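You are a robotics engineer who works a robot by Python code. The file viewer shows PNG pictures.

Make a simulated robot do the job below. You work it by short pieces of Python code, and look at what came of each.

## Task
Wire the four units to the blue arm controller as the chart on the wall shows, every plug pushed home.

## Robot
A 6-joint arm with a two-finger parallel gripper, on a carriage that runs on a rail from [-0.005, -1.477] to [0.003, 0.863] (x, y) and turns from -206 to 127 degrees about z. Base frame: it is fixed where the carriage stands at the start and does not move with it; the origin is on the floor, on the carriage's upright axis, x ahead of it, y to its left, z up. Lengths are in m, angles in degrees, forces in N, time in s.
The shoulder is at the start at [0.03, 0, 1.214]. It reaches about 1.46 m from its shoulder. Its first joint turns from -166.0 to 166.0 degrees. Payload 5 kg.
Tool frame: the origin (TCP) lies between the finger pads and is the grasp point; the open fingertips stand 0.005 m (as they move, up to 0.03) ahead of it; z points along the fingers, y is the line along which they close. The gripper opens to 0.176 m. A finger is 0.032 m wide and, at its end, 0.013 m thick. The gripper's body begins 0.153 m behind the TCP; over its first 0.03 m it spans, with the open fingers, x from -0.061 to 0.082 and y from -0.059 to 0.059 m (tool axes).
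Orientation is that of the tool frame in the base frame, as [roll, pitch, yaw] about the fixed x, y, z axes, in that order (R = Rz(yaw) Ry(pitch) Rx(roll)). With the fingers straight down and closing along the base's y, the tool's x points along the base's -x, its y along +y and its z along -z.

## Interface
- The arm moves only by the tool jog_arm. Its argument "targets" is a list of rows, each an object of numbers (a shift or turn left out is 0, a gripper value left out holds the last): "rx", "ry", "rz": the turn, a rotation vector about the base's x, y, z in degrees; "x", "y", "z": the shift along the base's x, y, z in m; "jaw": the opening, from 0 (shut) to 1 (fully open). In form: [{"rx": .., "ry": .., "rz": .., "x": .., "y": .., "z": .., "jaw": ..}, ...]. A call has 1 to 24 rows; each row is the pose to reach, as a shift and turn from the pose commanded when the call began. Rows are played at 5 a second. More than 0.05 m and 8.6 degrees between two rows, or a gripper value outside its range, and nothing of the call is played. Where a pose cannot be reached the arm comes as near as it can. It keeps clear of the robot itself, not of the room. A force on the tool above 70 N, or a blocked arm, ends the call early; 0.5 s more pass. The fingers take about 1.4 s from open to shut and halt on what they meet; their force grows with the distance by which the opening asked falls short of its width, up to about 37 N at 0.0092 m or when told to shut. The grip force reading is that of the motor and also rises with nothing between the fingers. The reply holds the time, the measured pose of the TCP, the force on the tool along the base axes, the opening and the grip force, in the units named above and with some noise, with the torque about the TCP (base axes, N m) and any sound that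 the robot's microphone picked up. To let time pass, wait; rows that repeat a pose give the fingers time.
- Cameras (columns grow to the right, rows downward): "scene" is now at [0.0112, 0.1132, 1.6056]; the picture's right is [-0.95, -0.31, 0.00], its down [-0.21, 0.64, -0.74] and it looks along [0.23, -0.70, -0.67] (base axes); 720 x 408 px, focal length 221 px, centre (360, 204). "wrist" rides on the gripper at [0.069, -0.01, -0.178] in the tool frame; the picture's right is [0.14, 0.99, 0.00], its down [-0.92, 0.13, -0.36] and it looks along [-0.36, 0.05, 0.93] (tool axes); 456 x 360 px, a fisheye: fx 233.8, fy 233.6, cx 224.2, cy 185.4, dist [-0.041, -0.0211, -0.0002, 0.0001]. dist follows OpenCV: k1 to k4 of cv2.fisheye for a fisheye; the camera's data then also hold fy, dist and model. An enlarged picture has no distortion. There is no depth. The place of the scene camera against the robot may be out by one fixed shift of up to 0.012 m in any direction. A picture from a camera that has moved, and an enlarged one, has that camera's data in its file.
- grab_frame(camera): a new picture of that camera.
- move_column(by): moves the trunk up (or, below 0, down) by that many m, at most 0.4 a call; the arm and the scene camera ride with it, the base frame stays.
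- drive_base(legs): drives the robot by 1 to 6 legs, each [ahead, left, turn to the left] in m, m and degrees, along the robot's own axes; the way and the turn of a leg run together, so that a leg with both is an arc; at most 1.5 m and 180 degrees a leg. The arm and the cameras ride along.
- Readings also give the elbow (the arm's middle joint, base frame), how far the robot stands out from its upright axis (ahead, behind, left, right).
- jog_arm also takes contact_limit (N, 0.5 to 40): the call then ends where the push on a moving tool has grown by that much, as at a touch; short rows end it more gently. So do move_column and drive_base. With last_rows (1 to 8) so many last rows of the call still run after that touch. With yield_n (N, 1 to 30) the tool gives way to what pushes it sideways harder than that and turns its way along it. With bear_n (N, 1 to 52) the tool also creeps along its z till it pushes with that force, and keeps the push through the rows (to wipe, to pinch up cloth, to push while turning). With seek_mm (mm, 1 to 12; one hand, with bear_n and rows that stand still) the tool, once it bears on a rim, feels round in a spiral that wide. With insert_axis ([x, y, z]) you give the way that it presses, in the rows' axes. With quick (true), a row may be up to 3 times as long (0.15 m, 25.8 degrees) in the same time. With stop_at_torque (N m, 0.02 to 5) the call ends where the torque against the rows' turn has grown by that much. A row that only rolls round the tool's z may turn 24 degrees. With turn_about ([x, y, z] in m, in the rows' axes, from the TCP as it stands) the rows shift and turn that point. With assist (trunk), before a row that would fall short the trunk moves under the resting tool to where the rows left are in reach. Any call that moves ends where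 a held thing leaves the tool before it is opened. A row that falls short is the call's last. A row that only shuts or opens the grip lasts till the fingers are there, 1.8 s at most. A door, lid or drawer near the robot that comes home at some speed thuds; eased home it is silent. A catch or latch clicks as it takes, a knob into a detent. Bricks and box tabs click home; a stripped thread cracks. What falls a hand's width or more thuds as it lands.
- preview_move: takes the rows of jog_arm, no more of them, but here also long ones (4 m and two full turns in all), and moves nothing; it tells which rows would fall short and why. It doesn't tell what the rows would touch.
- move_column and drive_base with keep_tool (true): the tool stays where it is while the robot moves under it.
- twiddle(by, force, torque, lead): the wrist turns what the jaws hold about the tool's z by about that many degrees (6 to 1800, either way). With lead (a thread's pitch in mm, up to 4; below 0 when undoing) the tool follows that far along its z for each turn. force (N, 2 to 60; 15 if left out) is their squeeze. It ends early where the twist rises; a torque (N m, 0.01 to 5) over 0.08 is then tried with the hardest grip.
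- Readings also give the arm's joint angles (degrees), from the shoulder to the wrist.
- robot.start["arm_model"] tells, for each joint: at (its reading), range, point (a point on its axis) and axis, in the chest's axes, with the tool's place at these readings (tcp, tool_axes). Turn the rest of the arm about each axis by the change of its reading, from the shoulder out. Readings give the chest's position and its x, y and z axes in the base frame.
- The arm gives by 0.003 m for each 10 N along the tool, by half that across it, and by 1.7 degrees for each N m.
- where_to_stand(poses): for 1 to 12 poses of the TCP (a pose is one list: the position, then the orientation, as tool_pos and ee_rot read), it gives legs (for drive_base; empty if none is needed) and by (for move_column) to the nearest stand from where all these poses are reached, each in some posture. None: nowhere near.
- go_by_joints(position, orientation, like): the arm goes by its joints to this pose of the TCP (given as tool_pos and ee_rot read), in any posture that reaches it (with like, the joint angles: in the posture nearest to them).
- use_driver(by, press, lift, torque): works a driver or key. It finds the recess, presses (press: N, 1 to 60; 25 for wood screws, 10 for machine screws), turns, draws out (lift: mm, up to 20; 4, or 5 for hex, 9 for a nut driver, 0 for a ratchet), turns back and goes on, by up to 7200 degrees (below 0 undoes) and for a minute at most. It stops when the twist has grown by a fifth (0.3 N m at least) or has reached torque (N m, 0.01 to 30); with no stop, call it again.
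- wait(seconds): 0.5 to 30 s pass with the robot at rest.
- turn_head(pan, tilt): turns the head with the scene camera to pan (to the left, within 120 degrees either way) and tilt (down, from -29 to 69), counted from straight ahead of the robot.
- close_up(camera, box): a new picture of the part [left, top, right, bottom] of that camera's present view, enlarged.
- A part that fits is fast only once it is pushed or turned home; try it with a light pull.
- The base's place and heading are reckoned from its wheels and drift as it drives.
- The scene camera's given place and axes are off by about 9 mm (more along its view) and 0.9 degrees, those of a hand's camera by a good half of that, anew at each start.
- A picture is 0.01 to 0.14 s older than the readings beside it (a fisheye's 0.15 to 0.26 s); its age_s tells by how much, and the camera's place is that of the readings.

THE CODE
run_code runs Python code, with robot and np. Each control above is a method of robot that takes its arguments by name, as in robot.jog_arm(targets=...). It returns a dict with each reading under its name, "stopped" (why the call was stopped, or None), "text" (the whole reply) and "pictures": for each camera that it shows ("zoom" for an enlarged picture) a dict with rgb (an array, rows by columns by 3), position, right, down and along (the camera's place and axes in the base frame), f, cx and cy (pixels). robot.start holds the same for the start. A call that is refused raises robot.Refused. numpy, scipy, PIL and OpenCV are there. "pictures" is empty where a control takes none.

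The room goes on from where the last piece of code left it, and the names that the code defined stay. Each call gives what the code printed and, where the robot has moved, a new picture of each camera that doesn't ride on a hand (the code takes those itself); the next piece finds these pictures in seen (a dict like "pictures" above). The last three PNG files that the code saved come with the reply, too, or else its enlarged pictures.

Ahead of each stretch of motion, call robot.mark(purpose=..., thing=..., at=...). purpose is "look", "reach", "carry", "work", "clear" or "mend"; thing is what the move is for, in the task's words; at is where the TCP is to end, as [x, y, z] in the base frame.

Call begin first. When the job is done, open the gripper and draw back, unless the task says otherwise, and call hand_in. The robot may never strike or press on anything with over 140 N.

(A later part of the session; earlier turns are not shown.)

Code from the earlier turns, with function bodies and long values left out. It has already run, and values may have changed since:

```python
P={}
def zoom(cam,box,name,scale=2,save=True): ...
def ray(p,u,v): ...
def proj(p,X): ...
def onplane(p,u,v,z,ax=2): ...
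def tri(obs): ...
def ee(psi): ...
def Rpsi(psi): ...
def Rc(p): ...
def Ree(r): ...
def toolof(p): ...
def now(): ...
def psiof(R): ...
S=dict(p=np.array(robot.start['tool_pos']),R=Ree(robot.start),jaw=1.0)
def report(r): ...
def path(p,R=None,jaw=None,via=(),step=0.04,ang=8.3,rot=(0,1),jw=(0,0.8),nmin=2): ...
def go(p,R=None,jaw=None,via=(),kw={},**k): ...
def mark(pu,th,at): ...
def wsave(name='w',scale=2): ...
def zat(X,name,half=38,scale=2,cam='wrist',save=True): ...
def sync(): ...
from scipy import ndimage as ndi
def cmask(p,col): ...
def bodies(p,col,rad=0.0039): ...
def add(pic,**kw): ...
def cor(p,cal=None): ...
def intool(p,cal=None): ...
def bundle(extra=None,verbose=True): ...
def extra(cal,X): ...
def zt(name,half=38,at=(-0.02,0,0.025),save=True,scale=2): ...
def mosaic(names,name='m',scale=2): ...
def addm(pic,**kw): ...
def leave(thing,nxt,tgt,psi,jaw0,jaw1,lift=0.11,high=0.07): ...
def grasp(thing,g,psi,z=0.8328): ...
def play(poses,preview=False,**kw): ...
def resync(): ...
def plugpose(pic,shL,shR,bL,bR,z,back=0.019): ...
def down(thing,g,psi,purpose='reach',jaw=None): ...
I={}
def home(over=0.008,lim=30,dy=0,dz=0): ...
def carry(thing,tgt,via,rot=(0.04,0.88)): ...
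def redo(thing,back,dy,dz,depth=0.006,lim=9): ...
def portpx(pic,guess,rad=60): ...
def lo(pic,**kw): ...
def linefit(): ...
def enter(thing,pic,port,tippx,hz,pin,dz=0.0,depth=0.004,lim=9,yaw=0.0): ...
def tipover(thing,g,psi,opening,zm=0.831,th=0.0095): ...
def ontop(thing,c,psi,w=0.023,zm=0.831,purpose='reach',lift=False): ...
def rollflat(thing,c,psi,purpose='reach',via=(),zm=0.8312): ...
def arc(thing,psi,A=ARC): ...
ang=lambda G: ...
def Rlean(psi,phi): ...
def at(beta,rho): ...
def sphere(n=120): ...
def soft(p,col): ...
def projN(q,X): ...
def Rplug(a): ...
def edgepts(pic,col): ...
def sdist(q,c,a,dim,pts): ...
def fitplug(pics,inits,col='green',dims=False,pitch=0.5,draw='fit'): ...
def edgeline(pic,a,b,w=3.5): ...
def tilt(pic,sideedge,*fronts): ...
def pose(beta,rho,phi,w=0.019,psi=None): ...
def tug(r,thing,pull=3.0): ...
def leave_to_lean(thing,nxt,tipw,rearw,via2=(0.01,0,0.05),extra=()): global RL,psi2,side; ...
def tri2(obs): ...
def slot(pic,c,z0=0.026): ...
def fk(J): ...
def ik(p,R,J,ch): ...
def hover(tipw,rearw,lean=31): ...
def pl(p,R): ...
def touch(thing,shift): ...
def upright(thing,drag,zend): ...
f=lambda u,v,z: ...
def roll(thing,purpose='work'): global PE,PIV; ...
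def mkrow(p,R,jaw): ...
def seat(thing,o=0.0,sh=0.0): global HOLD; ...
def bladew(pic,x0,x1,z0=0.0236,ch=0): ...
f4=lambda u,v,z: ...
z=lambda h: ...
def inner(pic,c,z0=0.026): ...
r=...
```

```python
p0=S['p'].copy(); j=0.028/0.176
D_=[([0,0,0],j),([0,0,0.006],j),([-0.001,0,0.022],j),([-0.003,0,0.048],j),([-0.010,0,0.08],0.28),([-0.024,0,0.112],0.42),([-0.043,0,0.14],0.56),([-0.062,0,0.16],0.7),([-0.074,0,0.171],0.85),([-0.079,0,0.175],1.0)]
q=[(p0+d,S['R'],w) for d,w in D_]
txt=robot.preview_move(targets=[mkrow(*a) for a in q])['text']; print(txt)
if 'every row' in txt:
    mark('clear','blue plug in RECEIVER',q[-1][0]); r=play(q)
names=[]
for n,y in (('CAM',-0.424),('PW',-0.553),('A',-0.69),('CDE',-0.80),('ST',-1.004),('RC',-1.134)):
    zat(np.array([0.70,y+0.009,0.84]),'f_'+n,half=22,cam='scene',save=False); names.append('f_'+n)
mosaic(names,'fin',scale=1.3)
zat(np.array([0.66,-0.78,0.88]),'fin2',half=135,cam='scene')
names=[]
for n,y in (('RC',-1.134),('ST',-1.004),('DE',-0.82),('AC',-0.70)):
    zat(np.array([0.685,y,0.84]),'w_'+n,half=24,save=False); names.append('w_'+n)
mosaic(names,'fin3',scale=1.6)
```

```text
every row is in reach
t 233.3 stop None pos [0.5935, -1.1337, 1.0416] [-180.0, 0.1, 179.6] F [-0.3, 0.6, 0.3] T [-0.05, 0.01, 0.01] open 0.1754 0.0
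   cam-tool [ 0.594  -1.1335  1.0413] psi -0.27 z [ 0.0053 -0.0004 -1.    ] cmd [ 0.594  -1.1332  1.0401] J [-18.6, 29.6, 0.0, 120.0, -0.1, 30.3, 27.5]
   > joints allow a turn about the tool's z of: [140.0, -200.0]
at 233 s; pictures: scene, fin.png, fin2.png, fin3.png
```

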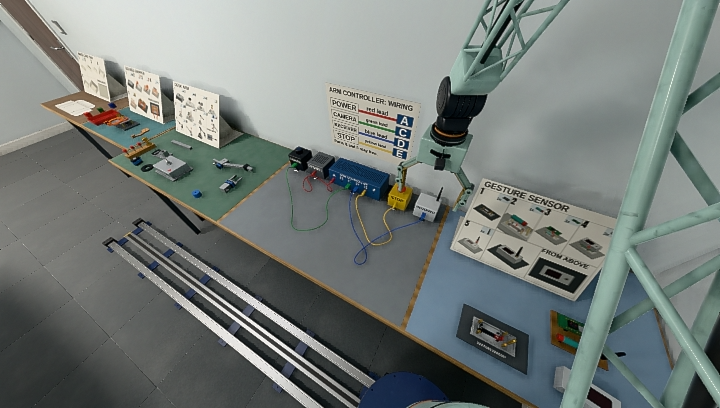

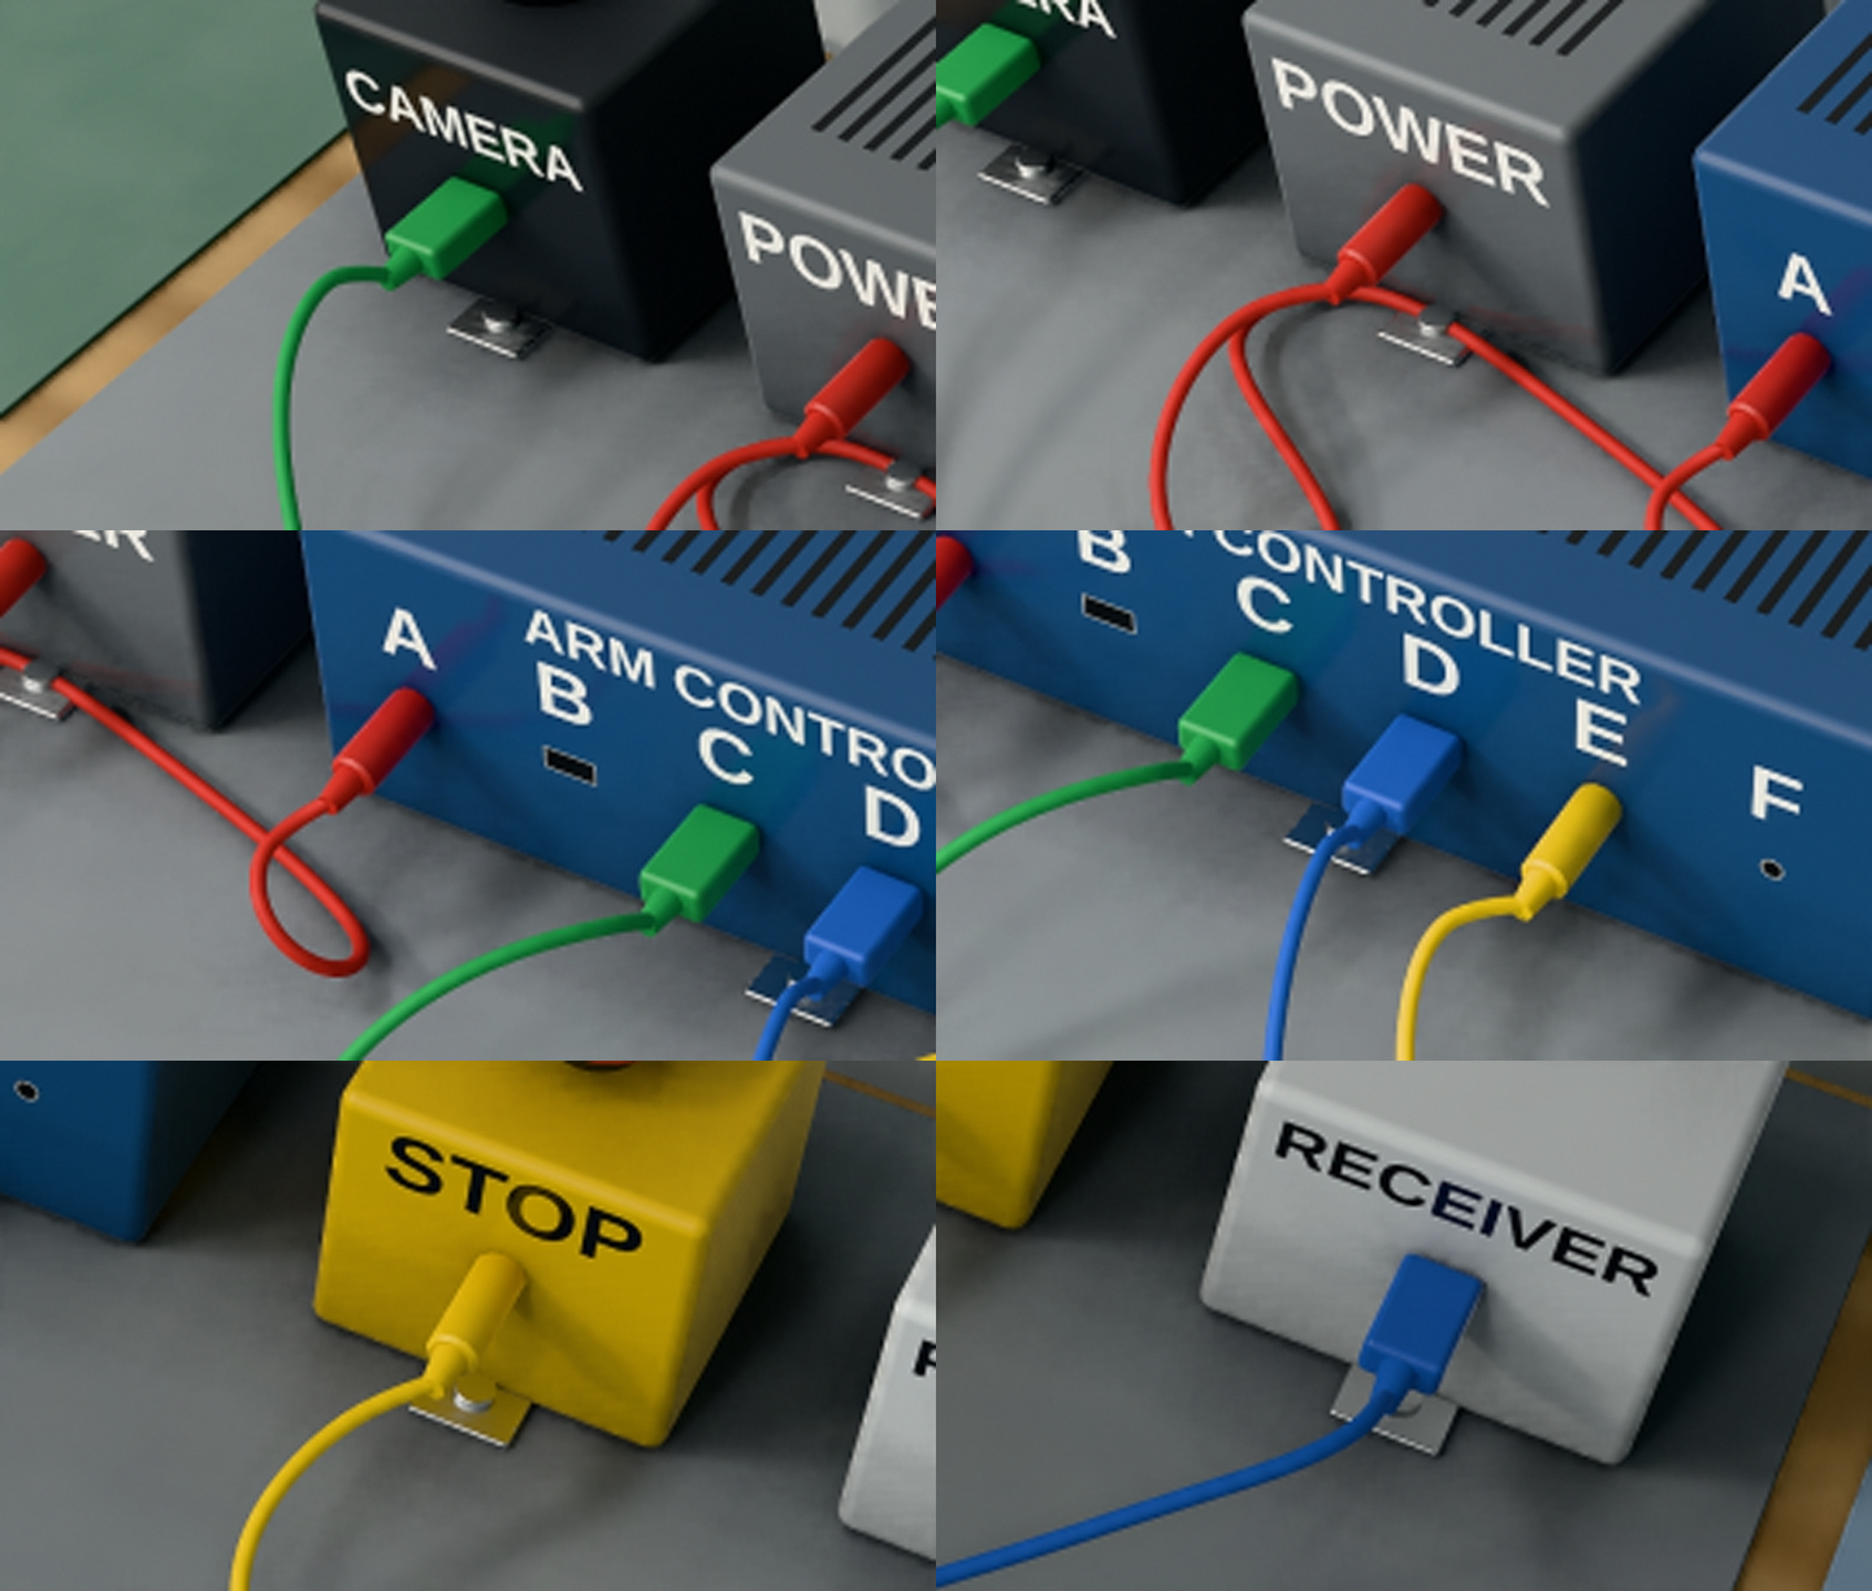

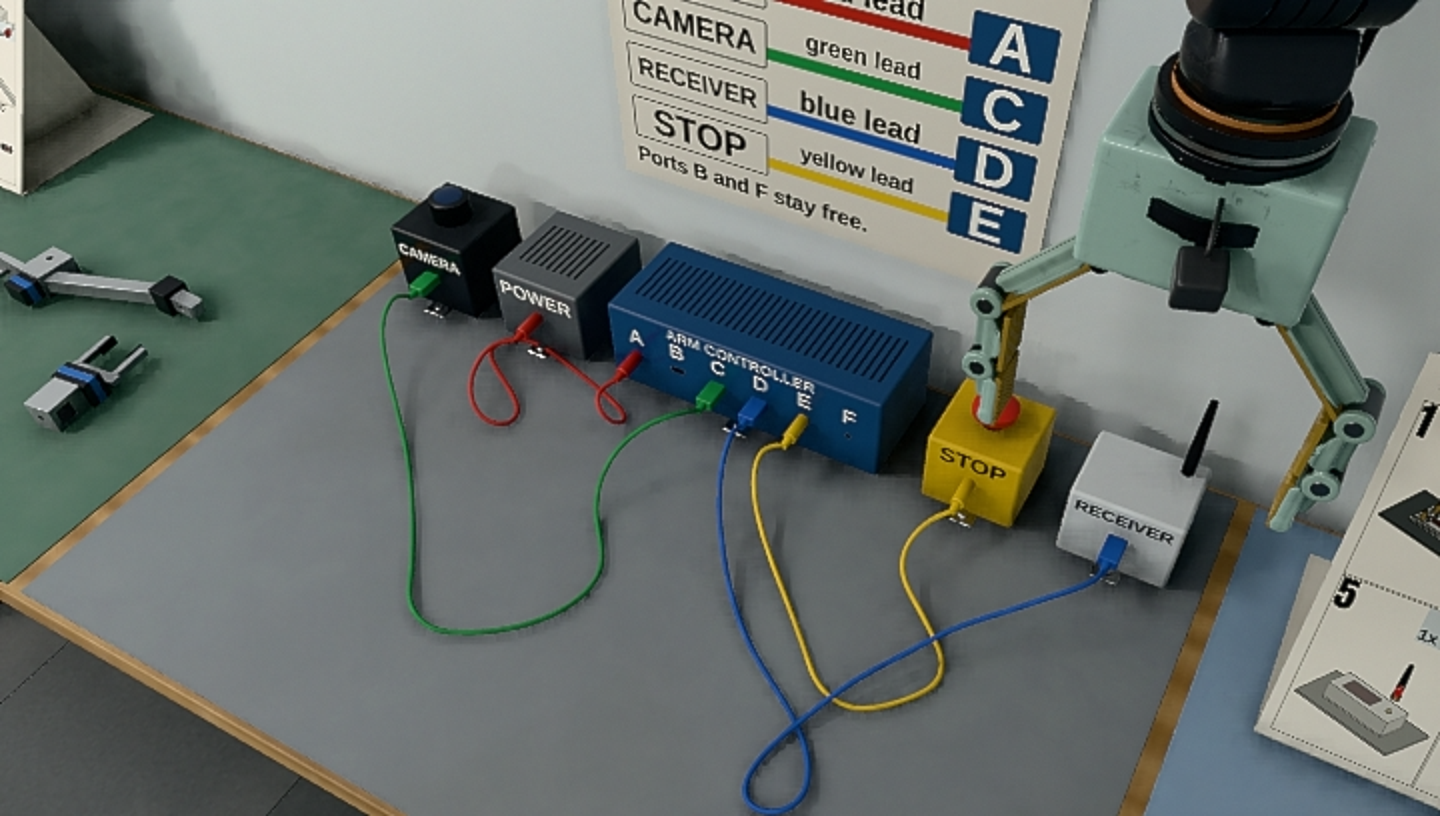

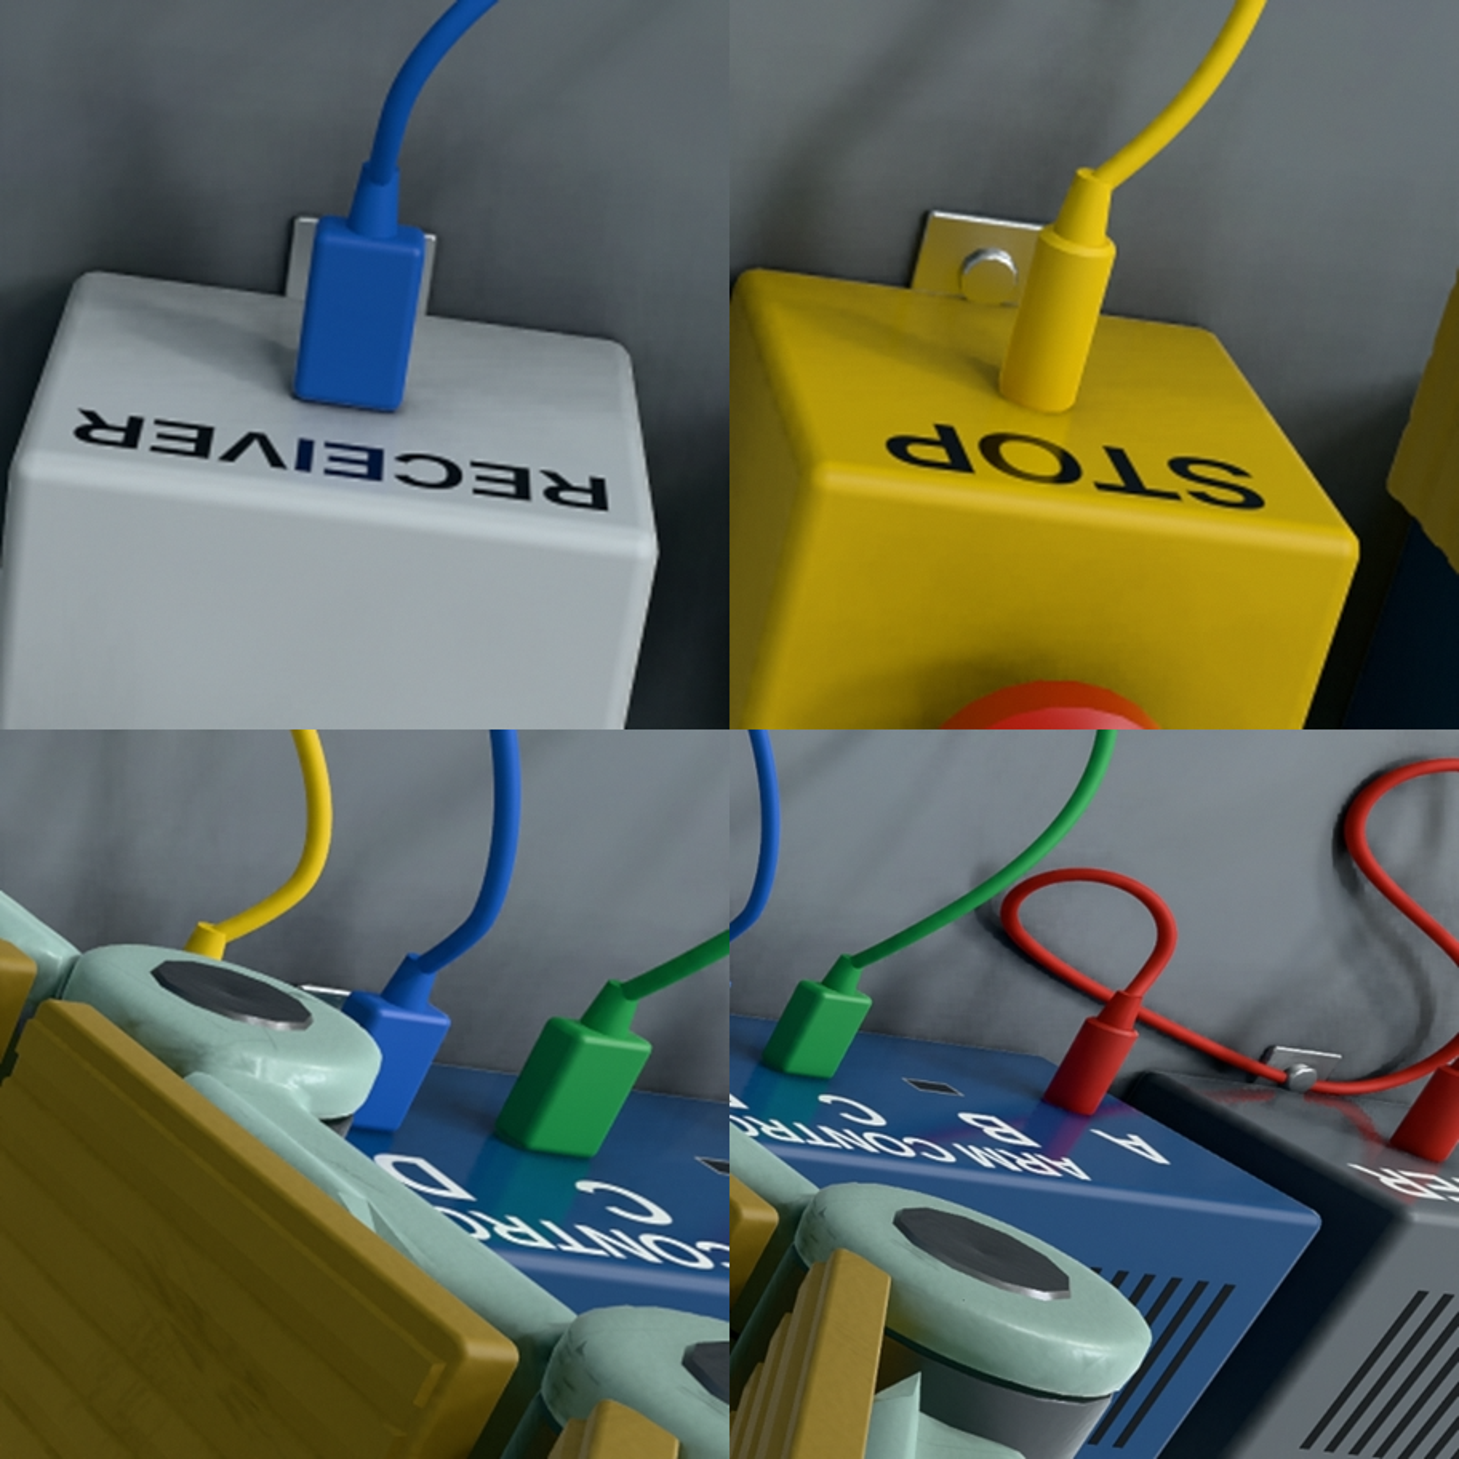

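Request:
hand_in()

```text
Handed in.
```

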